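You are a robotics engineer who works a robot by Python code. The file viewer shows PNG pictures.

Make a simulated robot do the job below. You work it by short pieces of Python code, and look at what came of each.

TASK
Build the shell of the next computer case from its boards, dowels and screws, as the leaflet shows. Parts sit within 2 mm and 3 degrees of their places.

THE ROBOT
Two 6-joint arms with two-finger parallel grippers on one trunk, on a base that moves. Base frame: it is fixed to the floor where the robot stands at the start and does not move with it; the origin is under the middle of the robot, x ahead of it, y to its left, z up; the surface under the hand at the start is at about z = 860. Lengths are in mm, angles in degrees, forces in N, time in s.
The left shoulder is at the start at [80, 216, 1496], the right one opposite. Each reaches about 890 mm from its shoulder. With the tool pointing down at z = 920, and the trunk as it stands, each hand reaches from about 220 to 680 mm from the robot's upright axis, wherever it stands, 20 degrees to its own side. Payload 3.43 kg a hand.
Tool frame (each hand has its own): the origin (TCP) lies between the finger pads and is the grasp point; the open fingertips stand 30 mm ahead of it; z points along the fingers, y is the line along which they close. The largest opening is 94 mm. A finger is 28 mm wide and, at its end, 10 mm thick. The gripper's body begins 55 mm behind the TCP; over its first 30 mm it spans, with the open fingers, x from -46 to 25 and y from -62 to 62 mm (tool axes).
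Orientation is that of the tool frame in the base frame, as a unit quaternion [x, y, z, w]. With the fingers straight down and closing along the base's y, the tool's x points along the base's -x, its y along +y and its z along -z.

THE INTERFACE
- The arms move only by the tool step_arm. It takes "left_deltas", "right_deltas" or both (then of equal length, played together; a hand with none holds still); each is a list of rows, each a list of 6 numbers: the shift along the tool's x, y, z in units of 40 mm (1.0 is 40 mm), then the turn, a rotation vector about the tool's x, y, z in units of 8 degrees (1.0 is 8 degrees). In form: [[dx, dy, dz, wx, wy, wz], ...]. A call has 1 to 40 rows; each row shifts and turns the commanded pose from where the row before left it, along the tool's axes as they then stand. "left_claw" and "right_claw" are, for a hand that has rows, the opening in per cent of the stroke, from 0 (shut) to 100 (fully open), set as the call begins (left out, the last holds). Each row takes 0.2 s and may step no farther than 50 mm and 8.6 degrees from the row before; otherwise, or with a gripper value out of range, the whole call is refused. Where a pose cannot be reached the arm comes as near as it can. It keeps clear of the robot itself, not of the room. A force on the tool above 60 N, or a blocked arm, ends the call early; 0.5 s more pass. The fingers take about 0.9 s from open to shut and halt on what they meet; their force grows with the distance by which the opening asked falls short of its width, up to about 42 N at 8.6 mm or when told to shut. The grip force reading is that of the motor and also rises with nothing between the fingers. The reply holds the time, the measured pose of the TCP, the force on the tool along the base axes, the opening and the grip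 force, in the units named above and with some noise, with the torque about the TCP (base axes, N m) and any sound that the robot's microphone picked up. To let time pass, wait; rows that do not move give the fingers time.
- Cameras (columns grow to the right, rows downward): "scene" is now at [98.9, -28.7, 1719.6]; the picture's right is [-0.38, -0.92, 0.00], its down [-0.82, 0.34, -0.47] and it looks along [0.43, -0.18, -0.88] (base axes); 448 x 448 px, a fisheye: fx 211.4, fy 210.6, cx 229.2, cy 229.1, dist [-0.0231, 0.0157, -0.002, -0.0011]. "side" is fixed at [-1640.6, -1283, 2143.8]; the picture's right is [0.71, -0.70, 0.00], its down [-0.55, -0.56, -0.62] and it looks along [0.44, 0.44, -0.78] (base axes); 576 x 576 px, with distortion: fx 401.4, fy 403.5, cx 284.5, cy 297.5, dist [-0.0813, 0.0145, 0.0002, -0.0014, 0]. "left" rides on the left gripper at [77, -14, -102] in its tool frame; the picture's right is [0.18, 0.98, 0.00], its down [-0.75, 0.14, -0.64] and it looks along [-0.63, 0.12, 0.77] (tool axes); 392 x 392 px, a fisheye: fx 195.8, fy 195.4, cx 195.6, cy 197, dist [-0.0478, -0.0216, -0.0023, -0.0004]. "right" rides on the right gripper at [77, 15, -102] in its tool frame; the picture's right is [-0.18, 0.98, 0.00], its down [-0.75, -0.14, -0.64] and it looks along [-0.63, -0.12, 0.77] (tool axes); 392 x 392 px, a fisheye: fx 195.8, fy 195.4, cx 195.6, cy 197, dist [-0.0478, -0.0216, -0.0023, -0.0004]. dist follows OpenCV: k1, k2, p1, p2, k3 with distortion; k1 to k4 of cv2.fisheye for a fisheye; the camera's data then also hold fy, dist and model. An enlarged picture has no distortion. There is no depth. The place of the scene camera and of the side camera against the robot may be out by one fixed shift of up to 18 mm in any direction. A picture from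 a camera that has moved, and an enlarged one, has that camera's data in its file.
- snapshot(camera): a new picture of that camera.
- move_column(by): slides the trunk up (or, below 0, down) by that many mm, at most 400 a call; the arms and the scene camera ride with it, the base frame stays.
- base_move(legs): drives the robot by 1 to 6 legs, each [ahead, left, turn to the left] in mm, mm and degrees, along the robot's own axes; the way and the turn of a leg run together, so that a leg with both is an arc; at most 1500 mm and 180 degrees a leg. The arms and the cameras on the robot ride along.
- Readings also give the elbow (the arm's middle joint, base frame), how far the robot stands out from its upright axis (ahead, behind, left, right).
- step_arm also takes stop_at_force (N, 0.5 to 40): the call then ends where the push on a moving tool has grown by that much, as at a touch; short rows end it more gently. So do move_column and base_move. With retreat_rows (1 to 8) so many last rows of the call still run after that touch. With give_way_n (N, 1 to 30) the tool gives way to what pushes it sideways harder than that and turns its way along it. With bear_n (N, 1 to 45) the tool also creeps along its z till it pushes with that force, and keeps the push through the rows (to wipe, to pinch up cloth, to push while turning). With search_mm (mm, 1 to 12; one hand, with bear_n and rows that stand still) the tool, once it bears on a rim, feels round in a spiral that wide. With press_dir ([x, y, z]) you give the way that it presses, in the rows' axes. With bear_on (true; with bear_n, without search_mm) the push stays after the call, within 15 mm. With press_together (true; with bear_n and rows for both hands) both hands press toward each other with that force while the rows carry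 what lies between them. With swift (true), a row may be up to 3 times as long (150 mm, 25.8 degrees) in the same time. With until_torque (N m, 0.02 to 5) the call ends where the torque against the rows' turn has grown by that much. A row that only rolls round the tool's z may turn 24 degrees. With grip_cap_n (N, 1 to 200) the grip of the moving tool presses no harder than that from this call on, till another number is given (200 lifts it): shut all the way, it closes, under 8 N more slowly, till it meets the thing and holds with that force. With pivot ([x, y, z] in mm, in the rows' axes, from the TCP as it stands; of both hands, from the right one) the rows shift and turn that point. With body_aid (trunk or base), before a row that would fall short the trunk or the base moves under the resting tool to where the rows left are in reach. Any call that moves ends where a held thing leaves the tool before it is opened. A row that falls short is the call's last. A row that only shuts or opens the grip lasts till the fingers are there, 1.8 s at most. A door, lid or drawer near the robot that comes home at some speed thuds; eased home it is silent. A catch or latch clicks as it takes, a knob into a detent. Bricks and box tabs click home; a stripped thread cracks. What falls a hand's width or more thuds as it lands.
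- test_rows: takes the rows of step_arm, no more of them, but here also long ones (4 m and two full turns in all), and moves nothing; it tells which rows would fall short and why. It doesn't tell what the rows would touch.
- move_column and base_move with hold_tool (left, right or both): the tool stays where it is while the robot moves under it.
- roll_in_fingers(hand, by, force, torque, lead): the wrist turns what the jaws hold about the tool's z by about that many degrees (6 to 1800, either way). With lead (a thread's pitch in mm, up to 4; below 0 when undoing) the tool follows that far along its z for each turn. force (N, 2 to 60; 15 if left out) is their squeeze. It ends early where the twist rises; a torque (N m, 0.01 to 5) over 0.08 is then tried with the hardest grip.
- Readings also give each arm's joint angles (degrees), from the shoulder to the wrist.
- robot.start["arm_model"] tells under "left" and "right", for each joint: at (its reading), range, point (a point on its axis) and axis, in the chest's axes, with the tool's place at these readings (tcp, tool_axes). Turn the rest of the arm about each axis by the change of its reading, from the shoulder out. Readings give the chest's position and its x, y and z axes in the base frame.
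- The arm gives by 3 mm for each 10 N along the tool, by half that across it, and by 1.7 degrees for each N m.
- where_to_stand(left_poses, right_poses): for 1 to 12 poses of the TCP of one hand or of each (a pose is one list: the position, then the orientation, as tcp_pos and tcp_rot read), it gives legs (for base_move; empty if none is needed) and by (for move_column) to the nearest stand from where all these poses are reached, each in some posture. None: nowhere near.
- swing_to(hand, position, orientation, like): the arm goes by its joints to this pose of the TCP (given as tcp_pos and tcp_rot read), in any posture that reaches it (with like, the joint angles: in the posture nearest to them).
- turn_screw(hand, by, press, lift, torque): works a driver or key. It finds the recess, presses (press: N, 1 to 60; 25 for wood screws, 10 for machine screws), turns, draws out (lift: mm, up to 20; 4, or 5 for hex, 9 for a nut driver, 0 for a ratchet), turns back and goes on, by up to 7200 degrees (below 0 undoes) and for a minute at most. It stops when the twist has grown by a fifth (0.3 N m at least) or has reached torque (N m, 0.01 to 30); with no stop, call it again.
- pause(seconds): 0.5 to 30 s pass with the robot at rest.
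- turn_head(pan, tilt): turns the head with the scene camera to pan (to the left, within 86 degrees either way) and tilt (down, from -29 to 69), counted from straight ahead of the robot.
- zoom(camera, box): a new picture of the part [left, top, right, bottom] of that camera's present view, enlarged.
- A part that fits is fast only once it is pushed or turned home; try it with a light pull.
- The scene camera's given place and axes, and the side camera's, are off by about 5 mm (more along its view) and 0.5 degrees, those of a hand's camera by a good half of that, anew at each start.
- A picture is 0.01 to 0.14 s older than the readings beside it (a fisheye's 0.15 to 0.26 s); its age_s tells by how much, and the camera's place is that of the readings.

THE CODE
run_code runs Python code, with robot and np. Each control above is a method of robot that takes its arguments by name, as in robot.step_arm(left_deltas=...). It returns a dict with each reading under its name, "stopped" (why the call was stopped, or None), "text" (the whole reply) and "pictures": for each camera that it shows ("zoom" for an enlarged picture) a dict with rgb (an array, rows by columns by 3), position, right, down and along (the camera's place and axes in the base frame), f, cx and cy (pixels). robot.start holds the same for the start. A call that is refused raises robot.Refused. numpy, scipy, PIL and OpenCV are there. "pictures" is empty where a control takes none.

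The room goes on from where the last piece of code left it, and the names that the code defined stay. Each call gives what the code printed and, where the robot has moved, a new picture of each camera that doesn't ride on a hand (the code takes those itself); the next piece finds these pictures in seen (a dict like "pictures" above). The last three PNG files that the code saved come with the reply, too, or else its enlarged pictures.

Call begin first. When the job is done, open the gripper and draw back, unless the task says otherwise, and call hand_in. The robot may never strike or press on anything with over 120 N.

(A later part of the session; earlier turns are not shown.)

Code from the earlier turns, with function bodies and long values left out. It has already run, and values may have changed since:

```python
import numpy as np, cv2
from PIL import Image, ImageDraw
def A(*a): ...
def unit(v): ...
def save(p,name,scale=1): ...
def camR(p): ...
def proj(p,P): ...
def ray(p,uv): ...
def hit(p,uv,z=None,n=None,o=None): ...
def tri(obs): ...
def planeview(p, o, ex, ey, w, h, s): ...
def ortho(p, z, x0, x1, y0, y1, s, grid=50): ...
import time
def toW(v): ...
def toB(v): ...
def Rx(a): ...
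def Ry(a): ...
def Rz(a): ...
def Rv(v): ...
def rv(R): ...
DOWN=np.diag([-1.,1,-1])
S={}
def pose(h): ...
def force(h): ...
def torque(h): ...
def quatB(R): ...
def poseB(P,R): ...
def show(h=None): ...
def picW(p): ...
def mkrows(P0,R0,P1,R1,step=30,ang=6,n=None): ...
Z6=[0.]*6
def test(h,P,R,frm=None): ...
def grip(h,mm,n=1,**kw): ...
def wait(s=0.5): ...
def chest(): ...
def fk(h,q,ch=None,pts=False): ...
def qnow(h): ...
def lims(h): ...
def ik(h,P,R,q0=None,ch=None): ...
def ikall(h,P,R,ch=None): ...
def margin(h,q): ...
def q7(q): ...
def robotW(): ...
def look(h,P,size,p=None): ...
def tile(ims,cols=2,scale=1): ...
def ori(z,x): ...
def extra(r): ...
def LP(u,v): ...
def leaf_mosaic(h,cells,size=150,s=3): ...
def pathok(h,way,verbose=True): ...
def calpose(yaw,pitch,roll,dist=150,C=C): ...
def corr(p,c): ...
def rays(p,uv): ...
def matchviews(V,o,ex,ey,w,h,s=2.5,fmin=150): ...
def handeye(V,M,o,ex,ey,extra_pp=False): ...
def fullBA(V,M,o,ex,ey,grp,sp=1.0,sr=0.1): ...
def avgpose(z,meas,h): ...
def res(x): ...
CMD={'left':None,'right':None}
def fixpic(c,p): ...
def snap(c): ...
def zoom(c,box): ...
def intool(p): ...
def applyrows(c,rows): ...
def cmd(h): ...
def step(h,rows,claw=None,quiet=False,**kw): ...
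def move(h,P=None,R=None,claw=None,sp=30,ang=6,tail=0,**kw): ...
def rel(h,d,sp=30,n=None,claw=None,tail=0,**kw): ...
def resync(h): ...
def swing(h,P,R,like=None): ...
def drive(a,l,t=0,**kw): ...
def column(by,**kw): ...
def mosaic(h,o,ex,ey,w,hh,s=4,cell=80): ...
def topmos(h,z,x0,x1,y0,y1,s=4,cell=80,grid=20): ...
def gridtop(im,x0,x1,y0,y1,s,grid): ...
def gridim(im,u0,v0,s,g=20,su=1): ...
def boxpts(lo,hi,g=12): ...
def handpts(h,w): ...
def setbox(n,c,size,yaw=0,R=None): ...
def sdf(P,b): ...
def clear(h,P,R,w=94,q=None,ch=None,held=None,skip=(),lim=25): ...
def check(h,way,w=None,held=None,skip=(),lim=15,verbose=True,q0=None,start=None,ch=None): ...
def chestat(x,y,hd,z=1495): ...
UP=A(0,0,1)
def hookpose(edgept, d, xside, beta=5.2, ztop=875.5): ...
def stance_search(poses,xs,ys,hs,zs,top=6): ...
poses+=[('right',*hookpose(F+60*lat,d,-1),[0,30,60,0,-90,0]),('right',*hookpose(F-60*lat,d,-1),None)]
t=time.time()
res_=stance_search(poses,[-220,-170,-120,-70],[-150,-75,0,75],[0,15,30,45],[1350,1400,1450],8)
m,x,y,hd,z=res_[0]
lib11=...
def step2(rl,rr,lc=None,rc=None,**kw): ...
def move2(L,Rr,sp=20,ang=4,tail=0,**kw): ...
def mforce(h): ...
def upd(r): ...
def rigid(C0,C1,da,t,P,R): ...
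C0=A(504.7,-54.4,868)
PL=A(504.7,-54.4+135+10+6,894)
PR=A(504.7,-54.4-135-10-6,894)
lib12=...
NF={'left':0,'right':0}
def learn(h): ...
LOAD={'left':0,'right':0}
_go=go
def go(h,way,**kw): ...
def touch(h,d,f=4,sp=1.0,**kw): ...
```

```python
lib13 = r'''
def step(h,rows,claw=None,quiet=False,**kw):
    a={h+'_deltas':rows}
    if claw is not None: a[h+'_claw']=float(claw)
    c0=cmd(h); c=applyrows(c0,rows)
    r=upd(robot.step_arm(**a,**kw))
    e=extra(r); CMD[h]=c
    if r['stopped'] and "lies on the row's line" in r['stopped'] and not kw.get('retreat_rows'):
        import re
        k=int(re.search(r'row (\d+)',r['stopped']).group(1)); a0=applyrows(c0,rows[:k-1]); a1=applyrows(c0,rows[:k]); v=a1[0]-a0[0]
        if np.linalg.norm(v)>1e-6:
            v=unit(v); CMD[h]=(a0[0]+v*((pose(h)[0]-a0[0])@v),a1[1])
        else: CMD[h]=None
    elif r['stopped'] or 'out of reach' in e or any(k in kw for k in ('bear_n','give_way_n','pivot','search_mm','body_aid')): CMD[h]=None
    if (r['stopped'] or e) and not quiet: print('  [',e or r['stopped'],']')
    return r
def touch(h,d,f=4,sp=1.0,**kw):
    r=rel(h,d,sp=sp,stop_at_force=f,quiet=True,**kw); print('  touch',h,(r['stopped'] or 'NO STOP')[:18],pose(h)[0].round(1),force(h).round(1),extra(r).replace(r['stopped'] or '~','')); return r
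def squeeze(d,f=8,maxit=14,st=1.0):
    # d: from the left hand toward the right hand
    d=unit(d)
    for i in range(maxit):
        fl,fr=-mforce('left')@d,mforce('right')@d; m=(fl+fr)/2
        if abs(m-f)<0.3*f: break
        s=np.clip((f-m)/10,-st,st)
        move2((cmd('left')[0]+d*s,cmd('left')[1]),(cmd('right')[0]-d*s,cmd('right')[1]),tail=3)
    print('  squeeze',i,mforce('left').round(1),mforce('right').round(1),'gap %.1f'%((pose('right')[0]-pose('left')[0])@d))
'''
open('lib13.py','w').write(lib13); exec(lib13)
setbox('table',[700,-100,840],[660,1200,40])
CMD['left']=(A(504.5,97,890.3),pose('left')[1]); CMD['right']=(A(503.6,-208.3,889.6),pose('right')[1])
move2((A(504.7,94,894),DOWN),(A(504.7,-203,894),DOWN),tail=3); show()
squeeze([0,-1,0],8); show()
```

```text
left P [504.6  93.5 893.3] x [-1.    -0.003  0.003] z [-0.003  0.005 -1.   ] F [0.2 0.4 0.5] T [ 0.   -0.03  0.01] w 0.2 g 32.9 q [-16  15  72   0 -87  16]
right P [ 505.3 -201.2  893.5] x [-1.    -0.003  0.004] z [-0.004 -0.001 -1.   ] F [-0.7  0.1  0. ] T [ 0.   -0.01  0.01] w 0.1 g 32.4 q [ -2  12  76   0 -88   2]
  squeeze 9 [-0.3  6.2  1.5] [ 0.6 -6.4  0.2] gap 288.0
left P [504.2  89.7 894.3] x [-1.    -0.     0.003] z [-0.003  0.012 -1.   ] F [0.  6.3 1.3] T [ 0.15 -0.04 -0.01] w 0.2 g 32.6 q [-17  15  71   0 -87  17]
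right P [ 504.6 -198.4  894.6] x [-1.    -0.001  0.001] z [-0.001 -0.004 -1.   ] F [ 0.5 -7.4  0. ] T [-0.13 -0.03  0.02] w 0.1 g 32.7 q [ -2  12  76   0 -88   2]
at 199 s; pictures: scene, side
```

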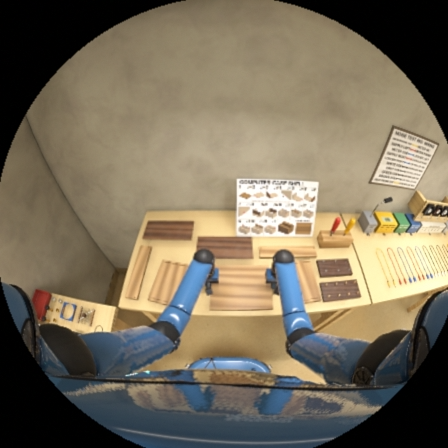

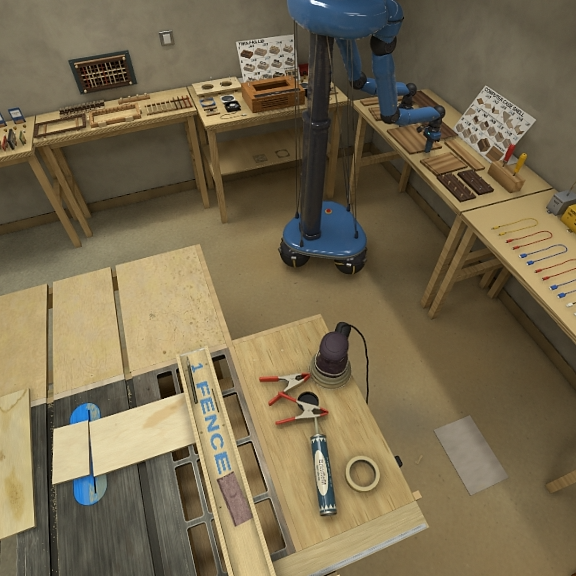

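```python
lib14 = r'''
def carry2(C0,C1,da,d0,f=11,seg=3,sp=6,ang=2.5):
    C0=np.array(C0,float); C1=np.array(C1,float)
    for k in range(seg):
        a=C0+(C1-C0)*k/seg; b=C0+(C1-C0)*(k+1)/seg; n=int(max(np.linalg.norm(b-a)/sp,abs(da)/seg/ang))+1
        rows={}
        for h in ('left','right'):
            P,R=cmd(h); ps=[rigid(a,b,da/seg,t,P,R) for t in np.linspace(0,1,n+1)]
            rows[h]=sum([mkrows(*ps[i],*ps[i+1],n=1) for i in range(n)],[])+[Z6]*3
        r=step2(rows['left'],rows['right'])
        if r['stopped']: raise RuntimeError('stopped')
        squeeze(Rz(da*(k+1)/seg)@d0,f)
'''
open('lib14.py','w').write(lib14); exec(lib14)
squeeze([0,-1,0],12)
carry2(A(504.7,-54.4,868),A(411,-45,868),45,A(0,-1,0)); show()
p=zoom('scene',[170,230,310,350]); save(ortho(p,875,200,700,-300,250,1.6,50),'a.png')
```

```text
squeeze 2 [1.4 8.8 0.9] [  0.7 -10.9   0.3] gap 287.6
  squeeze 0 [-1.2  9.3  2. ] [ 1.9 -8.9 -1.1] gap 287.6
  squeeze 0 [-2.5  8.   2.4] [ 3.7 -7.6 -0.9] gap 286.5
  squeeze 2 [-4.3  7.7  3.3] [ 6.1 -7.3 -0.8] gap 287.8
left P [309.3  56.7 892.4] x [-0.71  -0.705 -0.002] z [-0.006  0.008 -1.   ] F [-4.1  7.4  3.8] T [0.14 0.08 0.1 ] w 0.2 g 32.9 q [-35 -12 102   0 -91  80]
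right P [ 513.9 -145.6  894.3] x [-0.71  -0.705 -0.003] z [ 0.013 -0.008 -1.   ] F [ 6.2 -7.8  0.3] T [-0.14 -0.16  0.06] w 0.1 g 32.4 q [ -9  14  73   0 -87 -36]
at 209 s; pictures: scene, side, a.png
```

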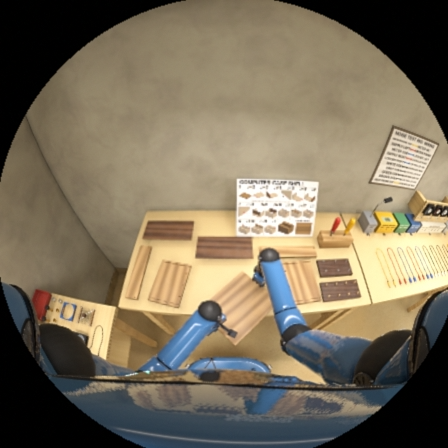

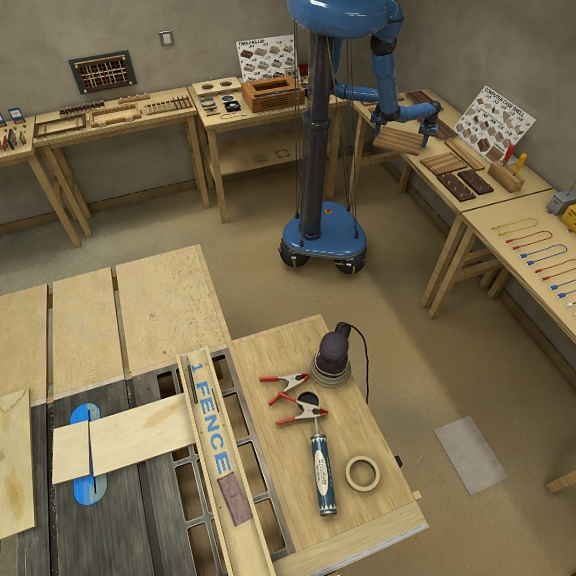

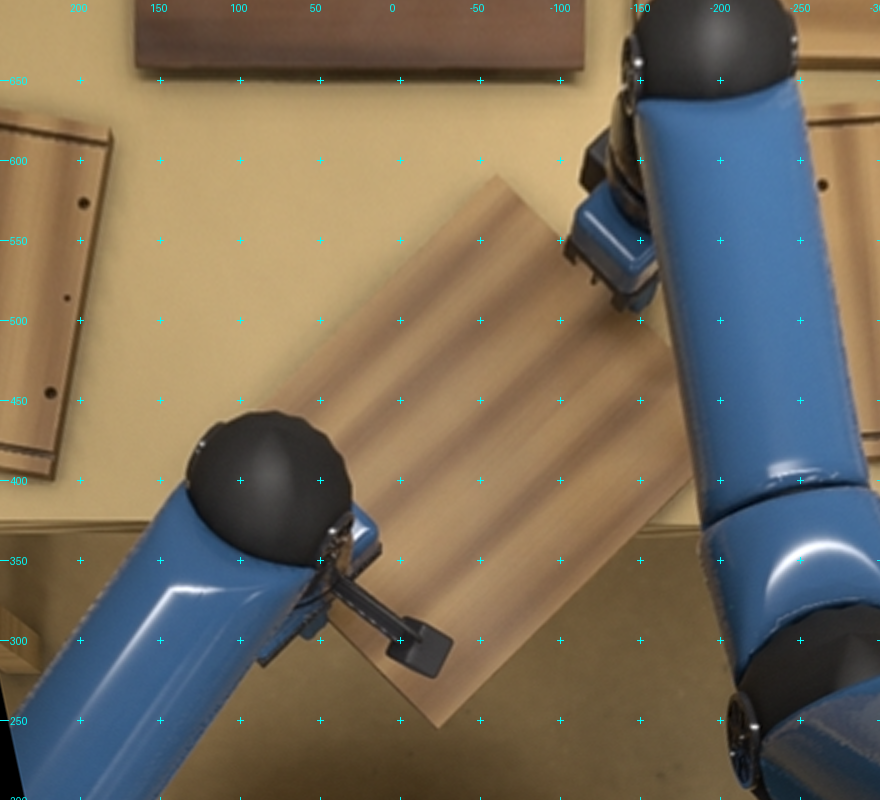

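```python
d=unit([1,-1,0]); lat=np.cross(UP,d)
move2((cmd('left')[0]-d*10,cmd('left')[1]),(cmd('right')[0]+d*10,cmd('right')[1]),sp=2,tail=1)
setbox('base',[411,-45,867.5],[220,270,15],45)
move2((cmd('left')[0]+A(0,0,50),cmd('left')[1]),(cmd('right')[0]+A(0,0,50),cmd('right')[1]),sp=15,tail=1); learn('left'); learn('right')
go('right',[([380,-330,970],DOWN)]); go('left',[([430,-40,970],DOWN)],claw=35)
drive(-50,-330)
go('left',[([470,-457,960],DOWN)]); show()
im=topmos('left',892.5,410,510,-530,-430,s=7,cell=50,grid=10); save(im,'a.png')
```

```text
right path margin 10, end [  21.   -5.  110.   -0. -105.  -21.] {}
  left path margin 13, end [ -36.   13.   89.   -0. -101.   36.] {}
  base [ -46.3 -330.9   -0.3] None 
  left path margin 16, end [-38.  36.  51.   0. -86.  38.] {}
left P [ 471.  -455.3  962.5] x [-1. -0.  0.] z [ 0.  0. -1.] F [-0.7 -0.6 -0.5] T [-0.02 -0.01  0.02] w 33.0 g 0.0 q [-38  36  51   0 -86  38]
right P [ 331.  -659.8  970.5] x [-1.    -0.    -0.003] z [ 0.003  0.003 -1.   ] F [-0.4  0.1 -0.3] T [-0.02  0.   -0.05] w 0.1 g 32.1 q [  21   -5  110    0 -105  -21]
at 221 s; pictures: scene, side, a.png
```

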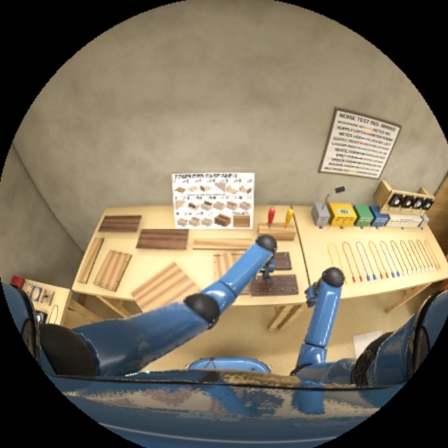

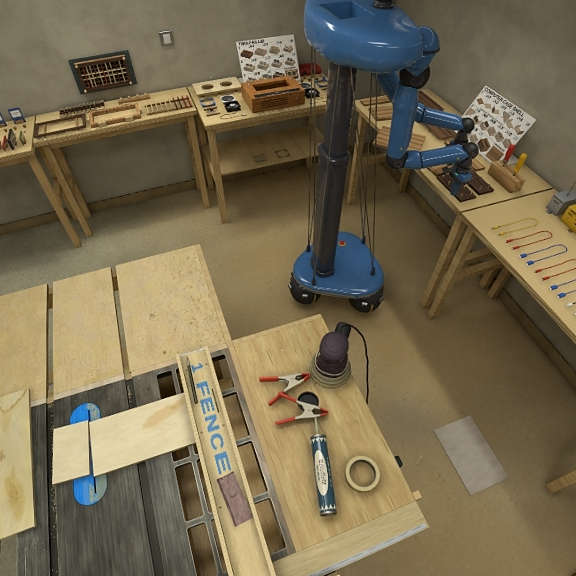

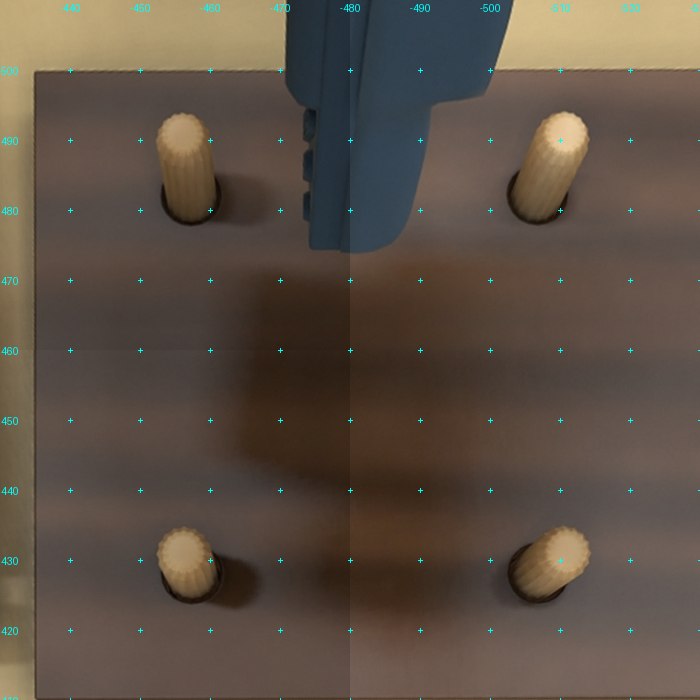

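```python
go('left',[([431.3,-456.6,935],DOWN)],claw=25,skip=('dowels',))
a=topmos('left',892.5,416,446,-472,-442,s=12,cell=50,grid=5); print(snap('left')['tcp'],cmd('left')[0])
go('left',[([431.3,-456.6,910.5],DOWN)],skip=('dowels',),sp=5,stop_at_force=5)
p=snap('left'); print(p['tcp']); b=look('left',[431,-456.6,885],50,p)
r=grip('left',0,n=2); show('left')
c=look('left',[431,-456.6,885],50)
rel('left',[0,0,6],sp=1.5,stop_at_force=15); print(force('left')); rel('left',[0,0,45],sp=8,tail=2); show('left')
p=snap('left'); e=look('left',p['tcp']+A(0,0,-36),50,p)
save(tile([a,b,c,e],2),'a.png')
```

```text
left path margin 29, end [-41.  30.  56.  -0. -86.  41.] {}
[ 431.54 -457.97  935.28] [ 431.27 -457.06  934.83]
  left path margin 35, end [-41.  31.  49.   0. -80.  41.] {}
[ 432.59 -455.97  909.64]
left P [ 433.1 -457.1  909.7] x [-1.    -0.     0.002] z [-0.002 -0.002 -1.   ] F [0.1 0.  0.6] T [-0.01  0.    0.  ] w 6.1 g 42.0 q [-40  31  49   0 -80  40]
[-0.48  0.33  0.2 ]
left P [ 432.  -454.6  961.8] x [-1.    -0.     0.002] z [-0.002 -0.002 -1.   ] F [-0.1  0.4  0. ] T [-0.03  0.02 -0.02] w 6.1 g 41.6 q [-40  29  62   0 -91  40]
at 227 s; pictures: scene, side, a.png
```

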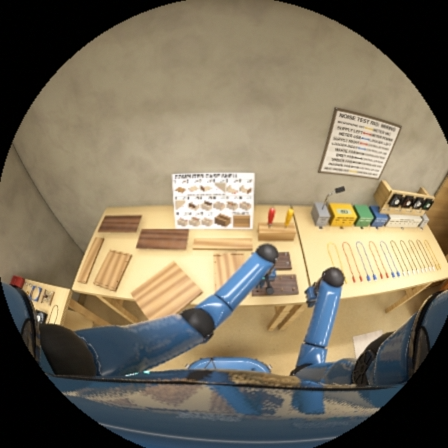

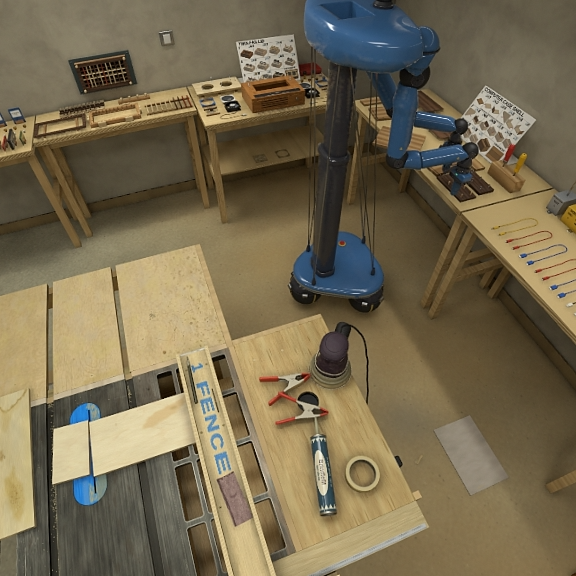

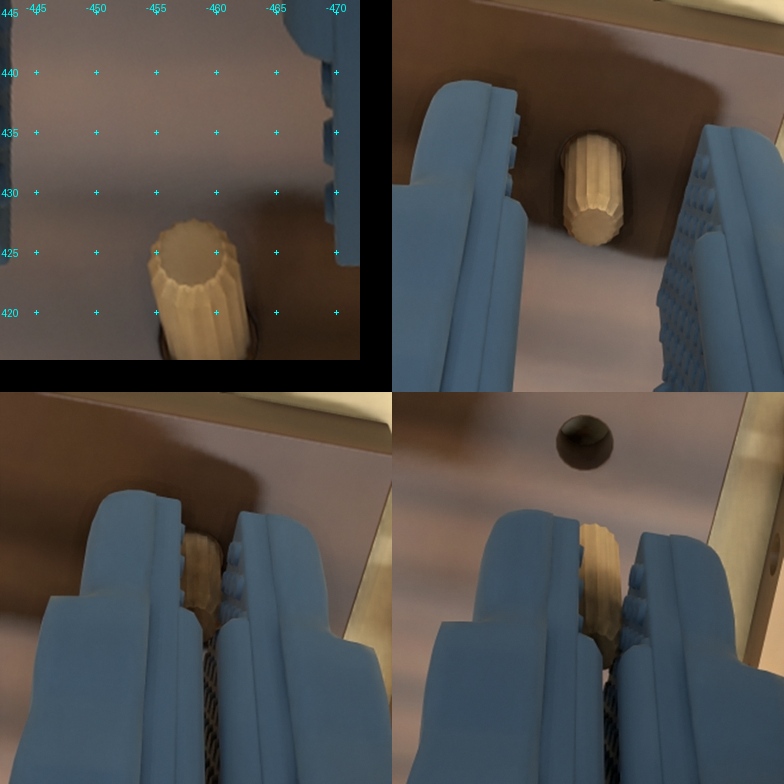

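```python
lib15 = r'''
FRESH=[False]
_upd=upd
def upd(r):
    FRESH[0]=False; return _upd(r)
def wait(s=0.5):
    r=upd(robot.pause(seconds=s)); FRESH[0]=True; return r
def snap(c):
    if not FRESH[0]: wait()
    return fixpic(c,robot.snapshot(camera=c)['pictures'][c])
def zoom(c,box):
    if not FRESH[0]: wait()
    return fixpic(c,robot.zoom(camera=c,box=[float(b) for b in box])['pictures']['zoom'])
def gridim(im,u0,v0,s,g=20,su=1,sv=1):
    im=Image.fromarray(im); d=ImageDraw.Draw(im); col=(0,255,255)
    for v in np.arange(np.ceil(v0/g)*g,v0+im.height/s,g):
        d.text((1,(v-v0)*s-5),'%g'%(sv*v+0),fill=col)
        for u in np.arange(np.ceil(u0/g)*g,u0+im.width/s,g):
            a,b=(u-u0)*s,(v-v0)*s; d.line([(a-2,b),(a+2,b)],fill=col); d.line([(a,b-2),(a,b+2)],fill=col)
    for u in np.arange(np.ceil(u0/g)*g,u0+im.width/s,g): d.text(((u-u0)*s-8,2),'%g'%(su*u+0),fill=col)
    return np.array(im)
def view(cam,o,ex,ey,u0,u1,v0,v1,s=8,g=5,cell=60,gain=1):
    o=np.array(o,float); ex=np.array(ex,float); ey=np.array(ey,float)
    im=mosaic(cam,o+u0*ex+v0*ey,ex,ey,u1-u0,v1-v0,s,cell)
    if gain!=1: im=np.clip(im.astype(float)*gain,0,255).astype(np.uint8)
    return gridim(im,u0,v0,s,g)
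def best(h):
    p=snap(h); return p['tcp'],p['R']
'''
open('lib15.py','w').write(lib15); exec(lib15)
P,R=best('left')
a=view('right',P,R[:,0],R[:,2],-25,25,5,60,s=9)
b=view('left',P,R[:,1],R[:,2],-25,25,5,60,s=9)
save(tile([a,b],2),'a.png')
```

```text
at 228 s; pictures: scene, side, a.png
```

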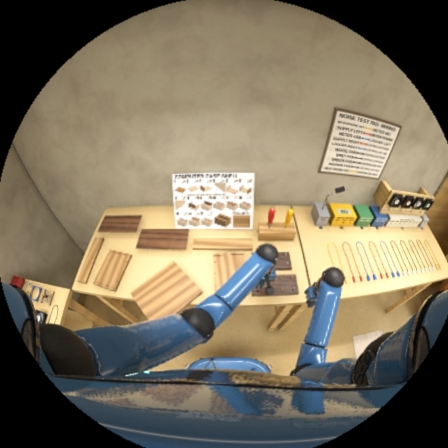

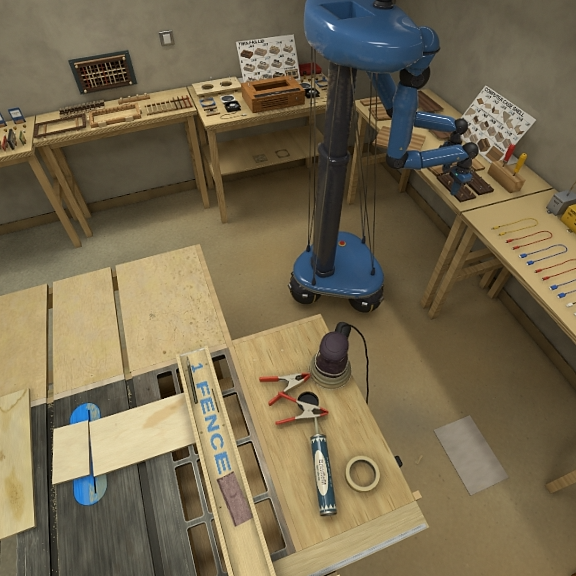

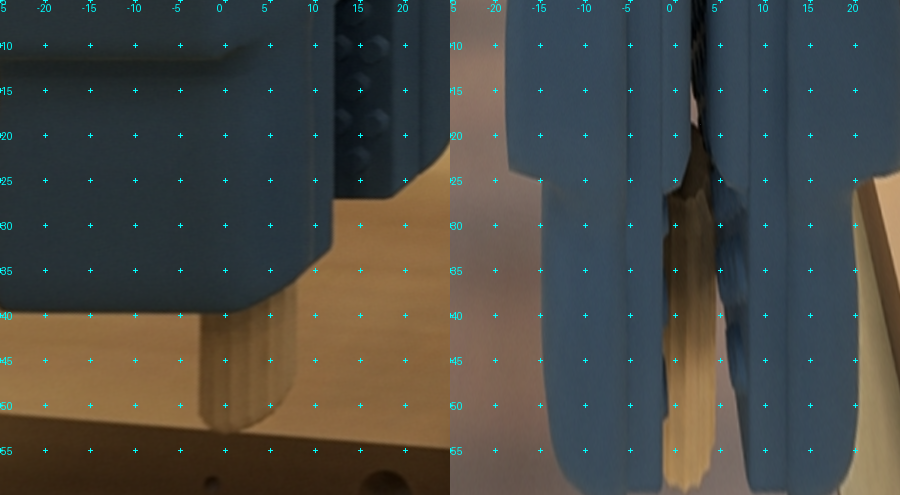

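```python
lib16 = r'''
def driveto(x,y,hd,tol=12):
    for i in range(2):
        x0,y0,h0=robotW(); v=Rz(-h0)@A(x-x0,y-y0,0); t=hd-h0
        if np.hypot(v[0],v[1])<tol and abs(t)<1.5: break
        legs=[[float(v[0]),float(v[1]),0.]]
        if abs(t)>1: legs.append([0.,0.,float(t)])
        r=upd(robot.base_move(legs=legs)); CMD['left']=CMD['right']=None
        if r['stopped'] or extra(r): print('  [',r['stopped'],extra(r),']'); break
    print('  base',np.round(robotW(),1))
def robpose(p,R=DOWN):
    x,y,hd=robotW(); return A(x,y,0)+Rz(hd)@np.array(p,float),Rz(hd)@R
'''
open('lib16.py','w').write(lib16); exec(lib16)
go('left',[robpose([430,150,985])])
driveto(-170,0,15); column(-45)
go('right',[(A(470,-130,985),Rz(45)@DOWN)],claw=100); show()
im=topmos('right',875,380,600,-240,0,s=4,cell=60); save(im,'a.png')
```

```text
left path margin 8, end [ -11.    1.  106.    0. -107.   11.] {}
  base [-172.7   -0.5   15.4]
  chest [-173.49   -0.74 1451.4 ] None 
  right path margin 8, end [   9.   27.   78.   -0. -105.  -39.] {}
left P [207.3 257.4 939.9] x [-0.966 -0.257  0.004] z [-0.002 -0.005 -1.   ] F [ 0.  -0.1  0. ] T [-0.02  0.01  0.  ] w 6.1 g 42.7 q [ -11    1  105    0 -107   10]
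right P [ 469.5 -129.6  982.9] x [-0.712 -0.702  0.006] z [-0.005 -0.003 -1.   ] F [-0.3  0.2  0.4] T [0.03 0.05 0.04] w 94.1 g 0.0 q [   9   27   78    0 -105  -38]
at 238 s; pictures: scene, side, a.png
```

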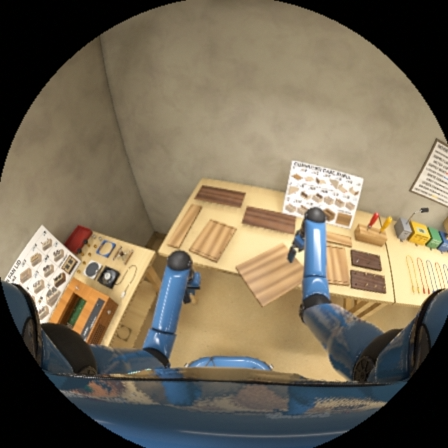

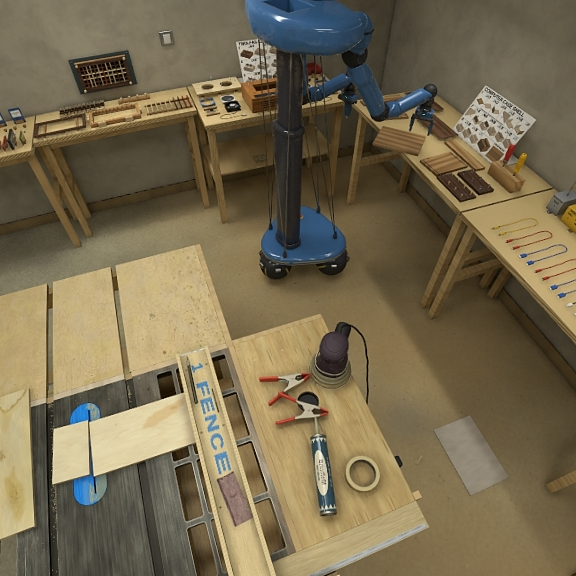

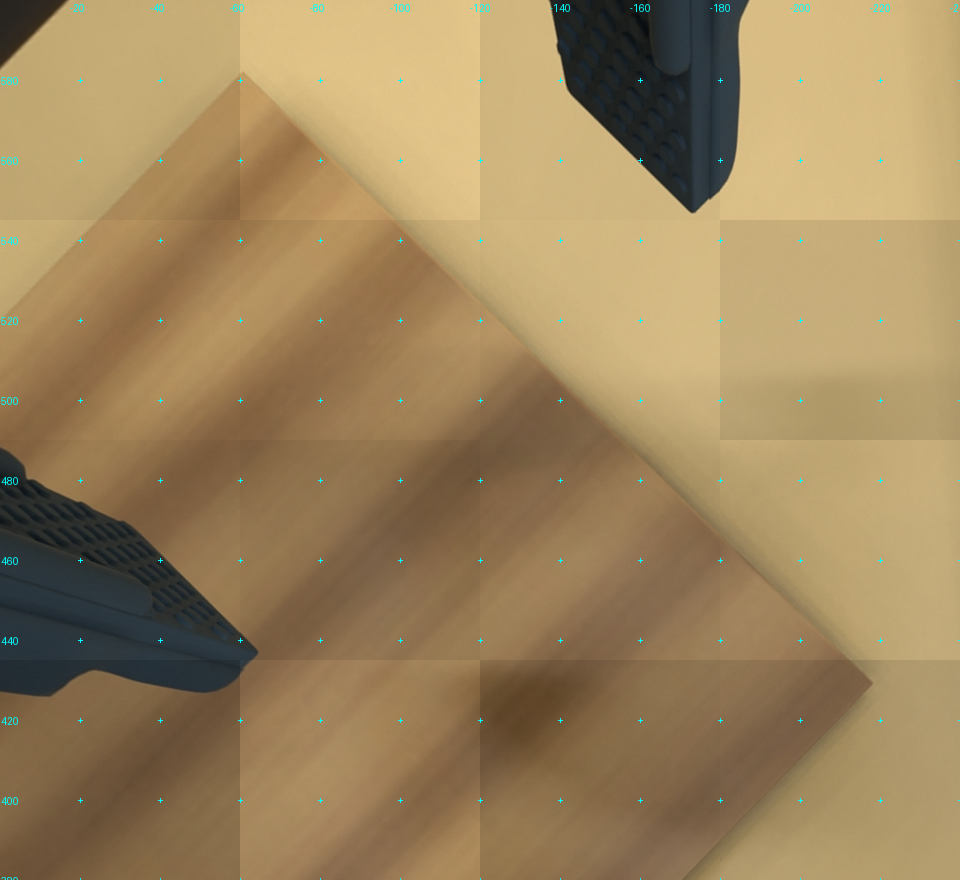

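```python
lib17 = r'''
UP=A(0,0,1)
def hookpose(edgept,d,xside,beta=5.2,ztop=875.):
    d=unit(d); b=np.radians(beta); z=-d*np.sin(b)-UP*np.cos(b); n=-d*np.cos(b)+UP*np.sin(b)
    lat=np.cross(UP,d); R=ori(z,lat*xside)
    tipA=A(edgept[0],edgept[1],ztop-94*np.sin(b))
    return tipA+47*n-30*z,R
def pressto(h,dirv,f,k=3.3,maxit=6,mx=4):
    dirv=unit(dirv)
    for i in range(maxit):
        if h+'_mean force' not in S: wait()
        g=-mforce(h)@dirv
        if abs(g-f)<max(1.5,0.15*f): break
        r=rel(h,dirv*np.clip((f-g)/k,-mx,mx),sp=1.5,tail=3)
        if r['stopped']: break
    print('  press',h,mforce(h).round(1),pose(h)[0].round(1))
def hook(h,pt,d,xside,f=18,skip=('base',)):
    P,R=hookpose(pt,d,xside)
    go(h,[(P+5*d+A(0,0,25),R)],claw=100,skip=skip)
    go(h,[(P+4*d+A(0,0,2),R)],sp=6,skip=skip,stop_at_force=6)
    move(h,P-0.5*d+A(0,0,2),R,sp=1.5,tail=3); print('  at edge',mforce(h).round(1))
    pressto(h,-UP,f)
def unhook(h,d):
    P,R=cmd(h); Pm=pose(h)[0]
    move(h,A(P[0],P[1],Pm[2]+1.5),R,sp=2,tail=1); rel(h,4*d,sp=2); rel(h,[0,0,30],sp=10,tail=1); learn(h)
'''
open('lib17.py','w').write(lib17); exec(lib17)
yaw=45.8; d=Rz(yaw)@A(0,-1,0); lat=np.cross(UP,d); F=A(505.75,-139.5,867.5); C=F-135*d; E=F-270*d
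setbox('base',C,[220,270,15],yaw)
hook('right',F-60*lat,d,-1); show('right')
H=E-60*lat; Rh=ori(d,UP); Ppre=H-d*(48.5+35)
print(ikall('left',Ppre,Rh))
check('left',[(A(190,160,930),ori(d-UP,d+UP)),(Ppre,Rh)])
```

```text
right path margin 11, end [  13.   22.   75.    4. -101.  -43.] {}
  right path margin 19, end [ 13.  22.  71.   4. -96. -43.] {'tips-table': 7.6}
  at edge [ 1.  -0.9 -0.4]
  press right [ 0.9 -2.4 16.1] [ 433.5 -151.   900.2]
right P [ 433.5 -151.   900.2] x [-0.695 -0.719 -0.003] z [-0.071  0.072 -0.995] F [ 0.4 -1.9 15.4] T [ 0.31  0.47 -0.01] w 93.9 g 1.7 q [ 13  22  70   4 -96 -43]
[array([ -21.55,   -7.87,   61.1 ,  -52.71,   50.86, -140.34]), array([-21.6 ,  -7.9 ,  61.21, 127.29, -50.79,  39.71])]
  left path margin 7, end [-22.  -8.  61. 127. -51.  40.] {}
at 246 s; pictures: scene, side
```

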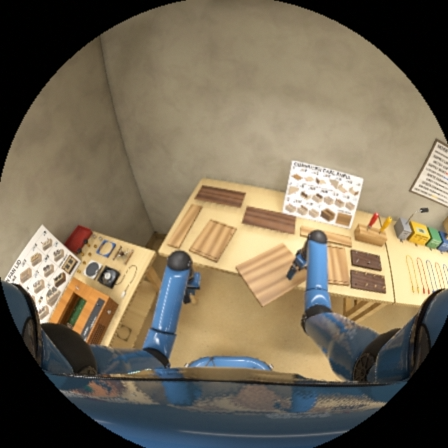

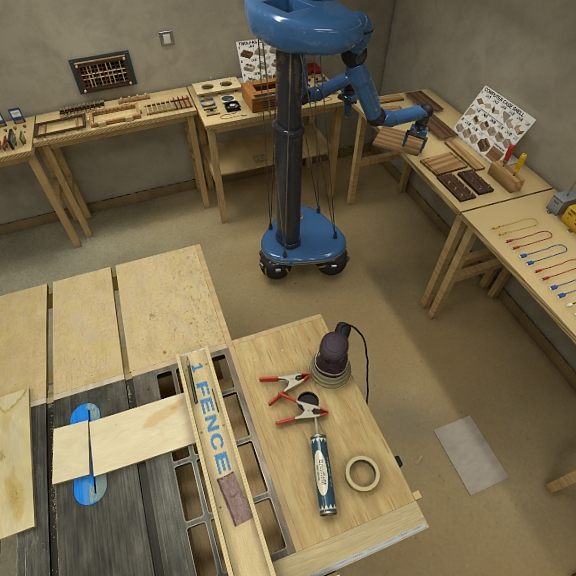

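```python
go('left',[(A(190,160,930),ori(d-UP,d+UP)),(Ppre,Rh)],tail=2); show()
P,R=best('left'); print(R.T@(H-P))
a=view('left',H,-lat,-UP,-55,55,-14,14,s=9,gain=1.8)
save(a,'a.png'); save(snap('left'),'b.png',1.5)
```

```text
left path margin 7, end [-22.  -8.  61. 127. -51.  40.] {}
left P [212.5  66.1 866.3] x [ 0.006 -0.004  1.   ] z [ 0.718 -0.696 -0.007] F [-1.  -0.3 -0.7] T [-0.01 -0.04 -0.03] w 6.1 g 41.8 q [-21  -8  61 126 -51  40]
right P [ 433.4 -151.5  900.7] x [-0.695 -0.719 -0.001] z [-0.073  0.073 -0.995] F [ 0.8 -2.9 15.2] T [0.33 0.44 0.01] w 93.9 g 1.6 q [ 13  22  70   4 -96 -43]
[ 1.77  2.95 84.68]
at 254 s; pictures: scene, side, a.png, b.png
```

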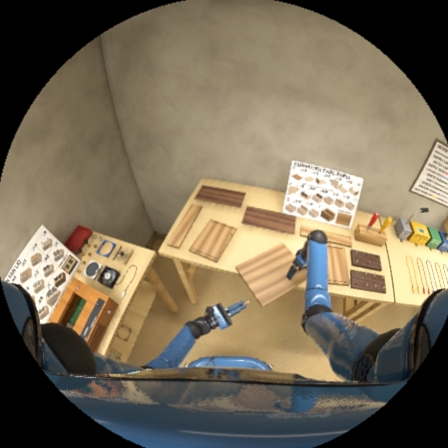

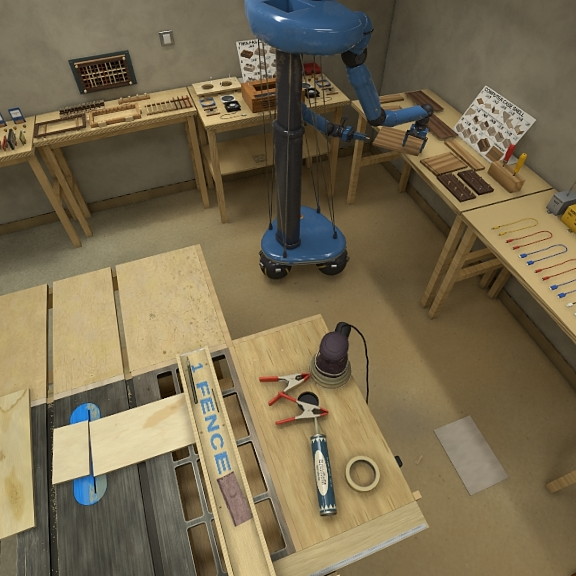

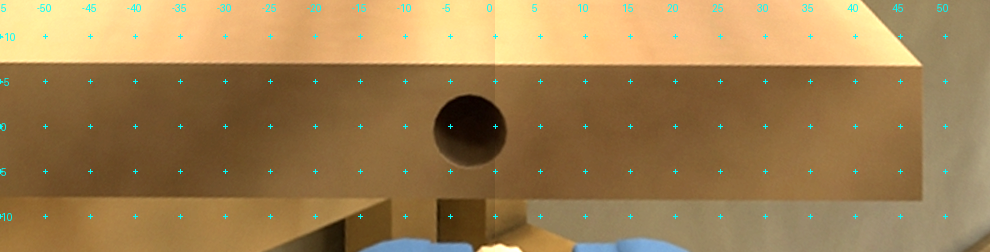

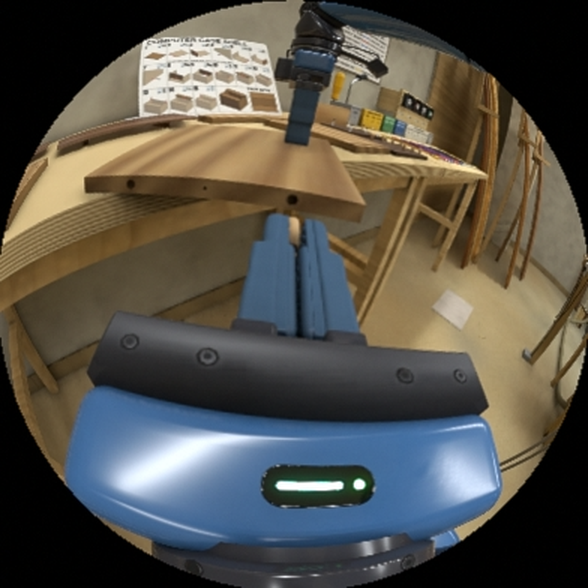

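```python
lib18 = r'''
from scipy.ndimage import map_coordinates, gaussian_filter
def findcircle(cam,o,ex,ey,r,rng=5,s=10,dark=True,arc=None):
    o=np.array(o,float); W=r+rng+2
    im=mosaic(cam,o-W*ex-W*ey,ex,ey,2*W,2*W,s,100)
    g=np.log(im.astype(float).sum(2)+30); g=gaussian_filter(g,1.5); gy,gx=np.gradient(g)
    t=np.linspace(0,2*np.pi,72,endpoint=False) if arc is None else np.radians(np.linspace(arc[0],arc[1],50))
    def score(u,v,rr):
        X=(u[:,None]+W+rr*np.cos(t))*s; Y=(v[:,None]+W+rr*np.sin(t))*s
        e=map_coordinates(gx,[Y,X],order=1)*np.cos(t)+map_coordinates(gy,[Y,X],order=1)*np.sin(t)
        if dark is None: e=np.abs(e)
        elif not dark: e=-e
        return (np.sign(e)*np.sqrt(np.abs(e))).mean(1)
    u,v=[a.ravel() for a in np.meshgrid(np.arange(-rng,rng,0.1),np.arange(-rng,rng,0.1))]
    b=(-9,)
    for rr in (r-0.2,r,r+0.2):
        sc=score(u,v,rr); k=sc.argmax()
        if sc[k]>b[0]: b=(sc[k],u[k],v[k],rr)
    im=np.clip(im*(150/max(20,np.percentile(im,90))),0,255).astype(np.uint8)
    for a in np.linspace(0,2*np.pi,12,endpoint=False): cv2.circle(im,(int(round((b[1]+W+b[3]*np.cos(a))*s)),int(round((b[2]+W+b[3]*np.sin(a))*s))),1,(0,255,0),-1)
    return o+b[1]*ex+b[2]*ey,im,b
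def aim(h,Hn,ex,ey,r,tip,rng=5,**kw):
    # where the hole is against the held tip (tool frame); gives the shift (W) that lines them up
    X,im,b=findcircle(h,Hn,ex,ey,r,rng,**kw); P,R=best(h); e=R.T@(X-P)-tip
    print('  hole',X.round(1),'score %.2f r %.1f'%(b[0],b[3]),'tool err',e.round(2))
    return R@A(e[0],e[1],0),e,im,X
'''
open('lib18.py','w').write(lib18); exec(lib18)
tip=A(1,0.3,48.5)
sh,e,im1,X=aim('left',H,-lat,-UP,4,tip)
rel('left',sh+d*18,sp=6,tail=2)
sh,e,im2,X=aim('left',H,-lat,-UP,4,tip)
save(tile([im1,im2,look('left',H,50)],3),'a.png'); show()
```

```text
hole [272.3   7.7 867. ] score 0.43 r 4.0 tool err [ 0.27 -0.15 36.2 ]
  hole [271.8   7.2 867.6] score 0.41 r 4.0 tool err [ 0.14  0.59 17.34]
left P [224.8  54.  866.9] x [ 0.006 -0.005  1.   ] z [ 0.717 -0.697 -0.008] F [-0.1  0.  -0.8] T [-0.   -0.02 -0.01] w 6.1 g 42.0 q [-23  -6  59 129 -49  39]
right P [ 433.4 -151.5  900.6] x [-0.695 -0.719 -0.001] z [-0.073  0.073 -0.995] F [ 0.8 -1.7 15.4] T [0.34 0.48 0.01] w 93.9 g 1.3 q [ 13  22  70   4 -96 -43]
at 256 s; pictures: scene, side, a.png
```

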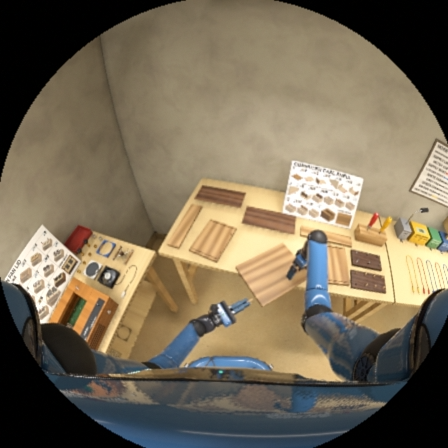

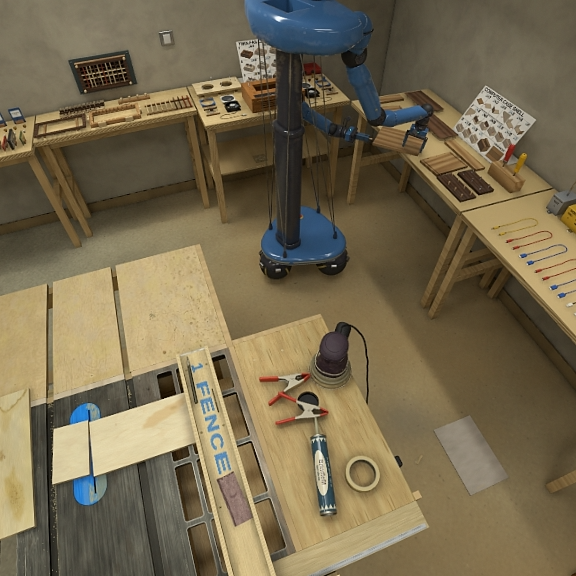

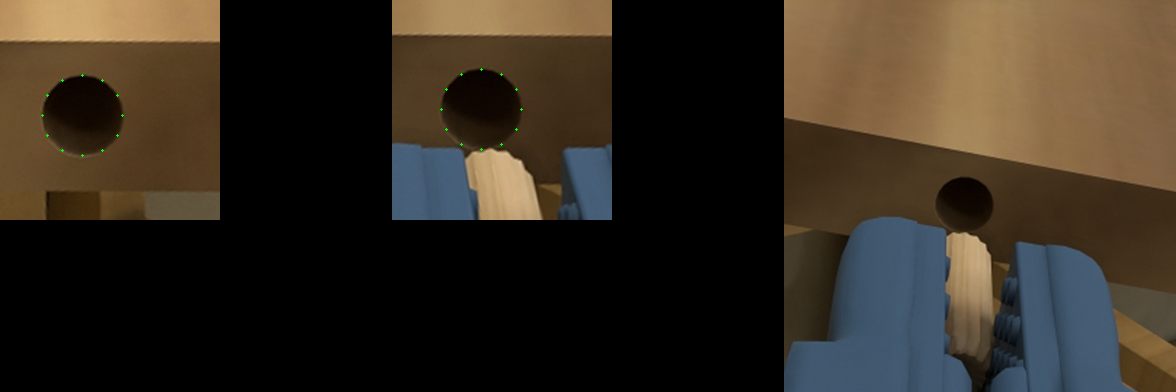

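```python
lib19 = r'''
def feed(h,dirv,dist,st=1.5,fmax=15,ref=None,other=None):
    dirv=unit(dirv); P0=pose(h)[0] if ref is None else ref; n=int(np.ceil(dist/st))
    for i in range(n):
        r=rel(h,dirv*dist/n,sp=st+1,tail=3); f=mforce(h); R=pose(h)[1]
        print('   s %.1f (cmd %.1f) F along %.1f'%((pose(h)[0]-P0)@dirv,(cmd(h)[0]-P0)@dirv,-f@dirv),'Ftool',(R.T@f).round(1),'T',(R.T@torque(h)).round(2),('other %.1f'%(mforce(other)@dirv)) if other else '')
        if r['stopped'] or -f@dirv>fmax: break
    return -f@dirv
'''
open('lib19.py','w').write(lib19); exec(lib19)
Pref=best('left')[0]+d*e[2]   # TCP when the tip is at the face
rel('left',sh*0.7+d*14,sp=4,tail=1,stop_at_force=5)
feed('left',d,12,1.5,14,Pref,'right')
save(look('left',H,50),'a.png')
```

```text
s -2.5 (cmd -1.5) F along 0.1 Ftool [ 0.  -0.1 -0.1] T [ 0.02  0.04 -0.04] other 2.0
   s -0.6 (cmd -0.0) F along -0.2 Ftool [-0.1  0.   0.2] T [-0.01 -0.02 -0.  ] other 1.8
   s -0.0 (cmd 1.5) F along 1.0 Ftool [-0.2 -0.9 -1. ] T [ 0.02 -0.03  0.  ] other 3.0
   s 2.2 (cmd 3.0) F along 1.9 Ftool [ 0.7 -2.4 -1.9] T [ 0.06  0.02 -0.02] other 2.9
   s 2.1 (cmd 4.5) F along 3.9 Ftool [-0.2 -2.2 -3.9] T [0.01 0.01 0.01] other 3.6
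   s 2.5 (cmd 6.0) F along 5.6 Ftool [ 2.2 -1.5 -5.6] T [-0.01  0.06  0.03] other 3.9
   s 3.2 (cmd 7.5) F along 6.9 Ftool [ 2.8 -2.7 -6.8] T [ 0.03  0.1  -0.01] other 4.6
   s 4.4 (cmd 9.0) F along 8.6 Ftool [ 3.1 -1.3 -8.6] T [-0.    0.11  0.01] other 5.0
at 265 s; pictures: scene, side, a.png
```

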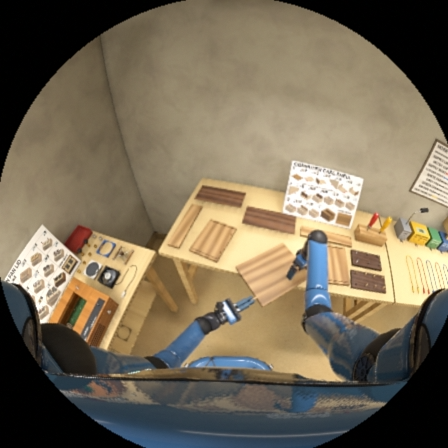

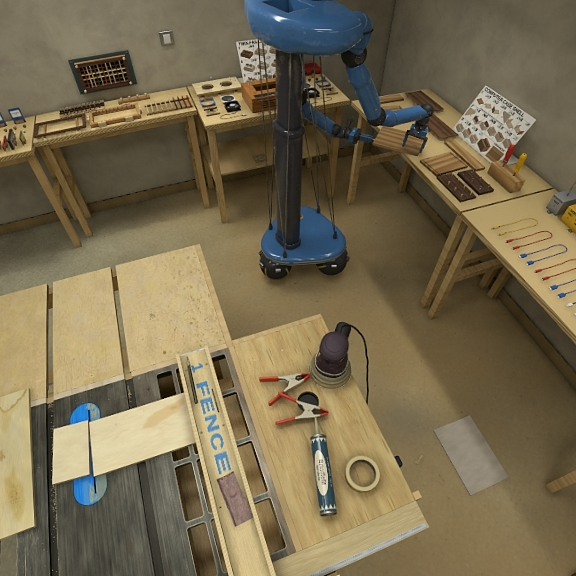

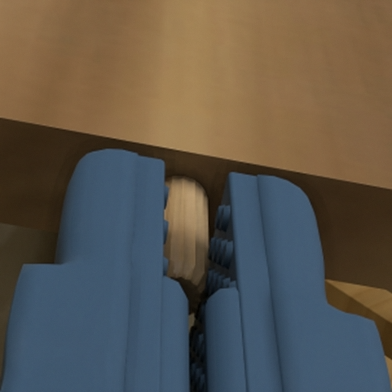

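```python
R=pose('left')[1]; rel('left',R@A(0.5,-0.4,0))
feed('left',d,21,3,28,Pref,'right'); show()
save(look('left',H,50),'a.png')
```

```text
s 5.5 (cmd 12.0) F along 12.0 Ftool [  2.5  -1.6 -12. ] T [0.01 0.12 0.02] other 5.6
   s 5.1 (cmd 15.0) F along 15.6 Ftool [  2.9  -1.2 -15.6] T [0.01 0.13 0.  ] other 6.4
   s 8.9 (cmd 18.0) F along 17.8 Ftool [  3.8  -1.3 -17.8] T [0.04 0.13 0.02] other 8.8
   s 9.9 (cmd 21.0) F along 20.1 Ftool [  3.3  -0.8 -20.1] T [-0.    0.1  -0.02] other 11.1
   s 14.8 (cmd 24.0) F along 20.6 Ftool [  3.   -0.1 -20.6] T [-0.01  0.1   0.01] other 11.7
   s 17.1 (cmd 27.0) F along 20.6 Ftool [  2.9  -0.1 -20.6] T [-0.02  0.09  0.02] other 12.6
   s 21.8 (cmd 30.0) F along 20.2 Ftool [  0.7  -1.  -20.2] T [-0.08  0.1   0.01] other 12.1
left P [252.7  25.9 865.5] x [-0.    -0.001  1.   ] z [ 0.717 -0.697 -0.001] F [-14.4  14.2  -0.2] T [-0.06 -0.08 -0.08] w 6.1 g 42.1 q [-29   0  52 136 -47  34]
right P [ 435.4 -154.1  900.3] x [-0.692 -0.722 -0.004] z [-0.065  0.067 -0.996] F [ 8.7 -8.9 11.8] T [0.22 0.41 0.09] w 93.9 g 1.7 q [ 13  22  70   4 -96 -44]
at 272 s; pictures: scene, side, a.png
```

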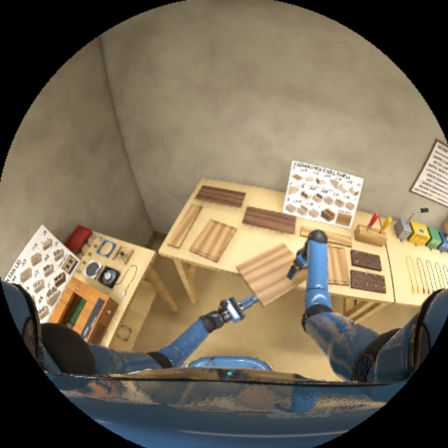

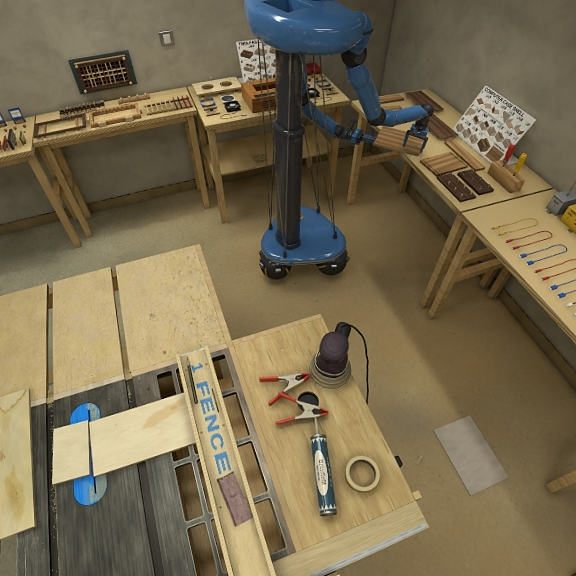

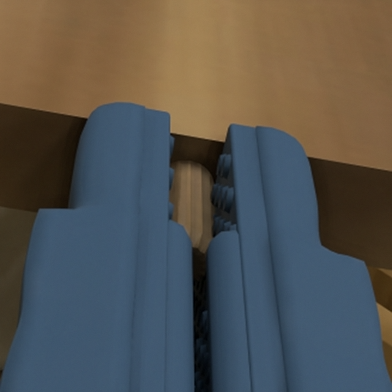

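```python
pressto('left',d,0.5,k=2,mx=5)
grip('left',20,n=2); rel('left',-d*32,sp=8,tail=1); grip('left',0)
P,R=best('left'); a=view('left',H+A(0,0,0),-lat,-d,-20,20,-25,25,s=9,gain=1.3); print(R.T@(H-P))
rel('left',d*18,sp=4,stop_at_force=4); 
feed('left',d,30,2.5,33,Pref+d*18.5,'right'); show()
save(tile([a,look('left',H,50)],2),'a.png')
```

```text
press left [-2.9 -0.5 -3.4] [251.   26.5 866. ]
[ 0.71  2.8  58.71]
  [ stopped in row 5 (left hand): the force on the tool changed by as much as was asked; the commanded pose now lies on the row's line, as far along as the tool got ]
   s -15.1 (cmd -14.3) F along 5.1 Ftool [ 0.9 -0.2 -5.1] T [-0.2   0.04 -0.01] other 2.0
   s -13.8 (cmd -11.8) F along 8.4 Ftool [ 2.  -0.6 -8.4] T [ 0.02  0.06 -0.  ] other 4.8
   s -12.9 (cmd -9.3) F along 10.7 Ftool [  2.9  -0.2 -10.7] T [-0.01  0.12 -0.06] other 7.8
   s -10.9 (cmd -6.8) F along 14.3 Ftool [  1.8  -0.7 -14.3] T [0.   0.12 0.01] other 11.4
   s -9.4 (cmd -4.3) F along 17.9 Ftool [  0.5  -0.3 -17.9] T [0.   0.06 0.02] other 15.6
   s -8.5 (cmd -1.8) F along 20.8 Ftool [  1.   -1.2 -20.8] T [0.01 0.1  0.04] other 18.1
   s -7.8 (cmd 0.7) F along 22.4 Ftool [  0.7   0.3 -22.4] T [-0.07  0.09  0.08] other 19.9
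   s -6.2 (cmd 3.2) F along 24.1 Ftool [  1.1  -0.3 -24.1] T [-0.05  0.1   0.08] other 21.7
   s -3.7 (cmd 5.7) F along 26.4 Ftool [  1.1  -1.1 -26.4] T [0.03 0.12 0.08] other 23.6
   s -3.3 (cmd 8.2) F along 28.2 Ftool [  1.7  -1.2 -28.2] T [0.   0.2  0.06] other 24.8
   s -0.5 (cmd 10.7) F along 30.8 Ftool [  1.6  -0.7 -30.8] T [-0.04  0.1   0.09] other 27.1
   s 0.9 (cmd 13.2) F along 32.2 Ftool [  1.3   0.1 -32.3] T [-0.05  0.13  0.06] other 29.2
left P [250.9  27.5 863.2] x [ 0.002 -0.006  1.   ] z [ 0.72  -0.694 -0.006] F [-23.2  22.2   2.2] T [-0.05 -0.13 -0.05] w 0.0 g 31.0 q [-29   0  52 136 -47  33]
right P [ 443.8 -158.5  903.4] x [-0.691 -0.723 -0.011] z [-0.035  0.049 -0.998] F [ 21.4 -21.6   1.6] T [-0.46 -0.54  0.31] w 94.1 g 2.0 q [ 13  22  71   3 -95 -44]
at 291 s; pictures: scene, side, a.png
```

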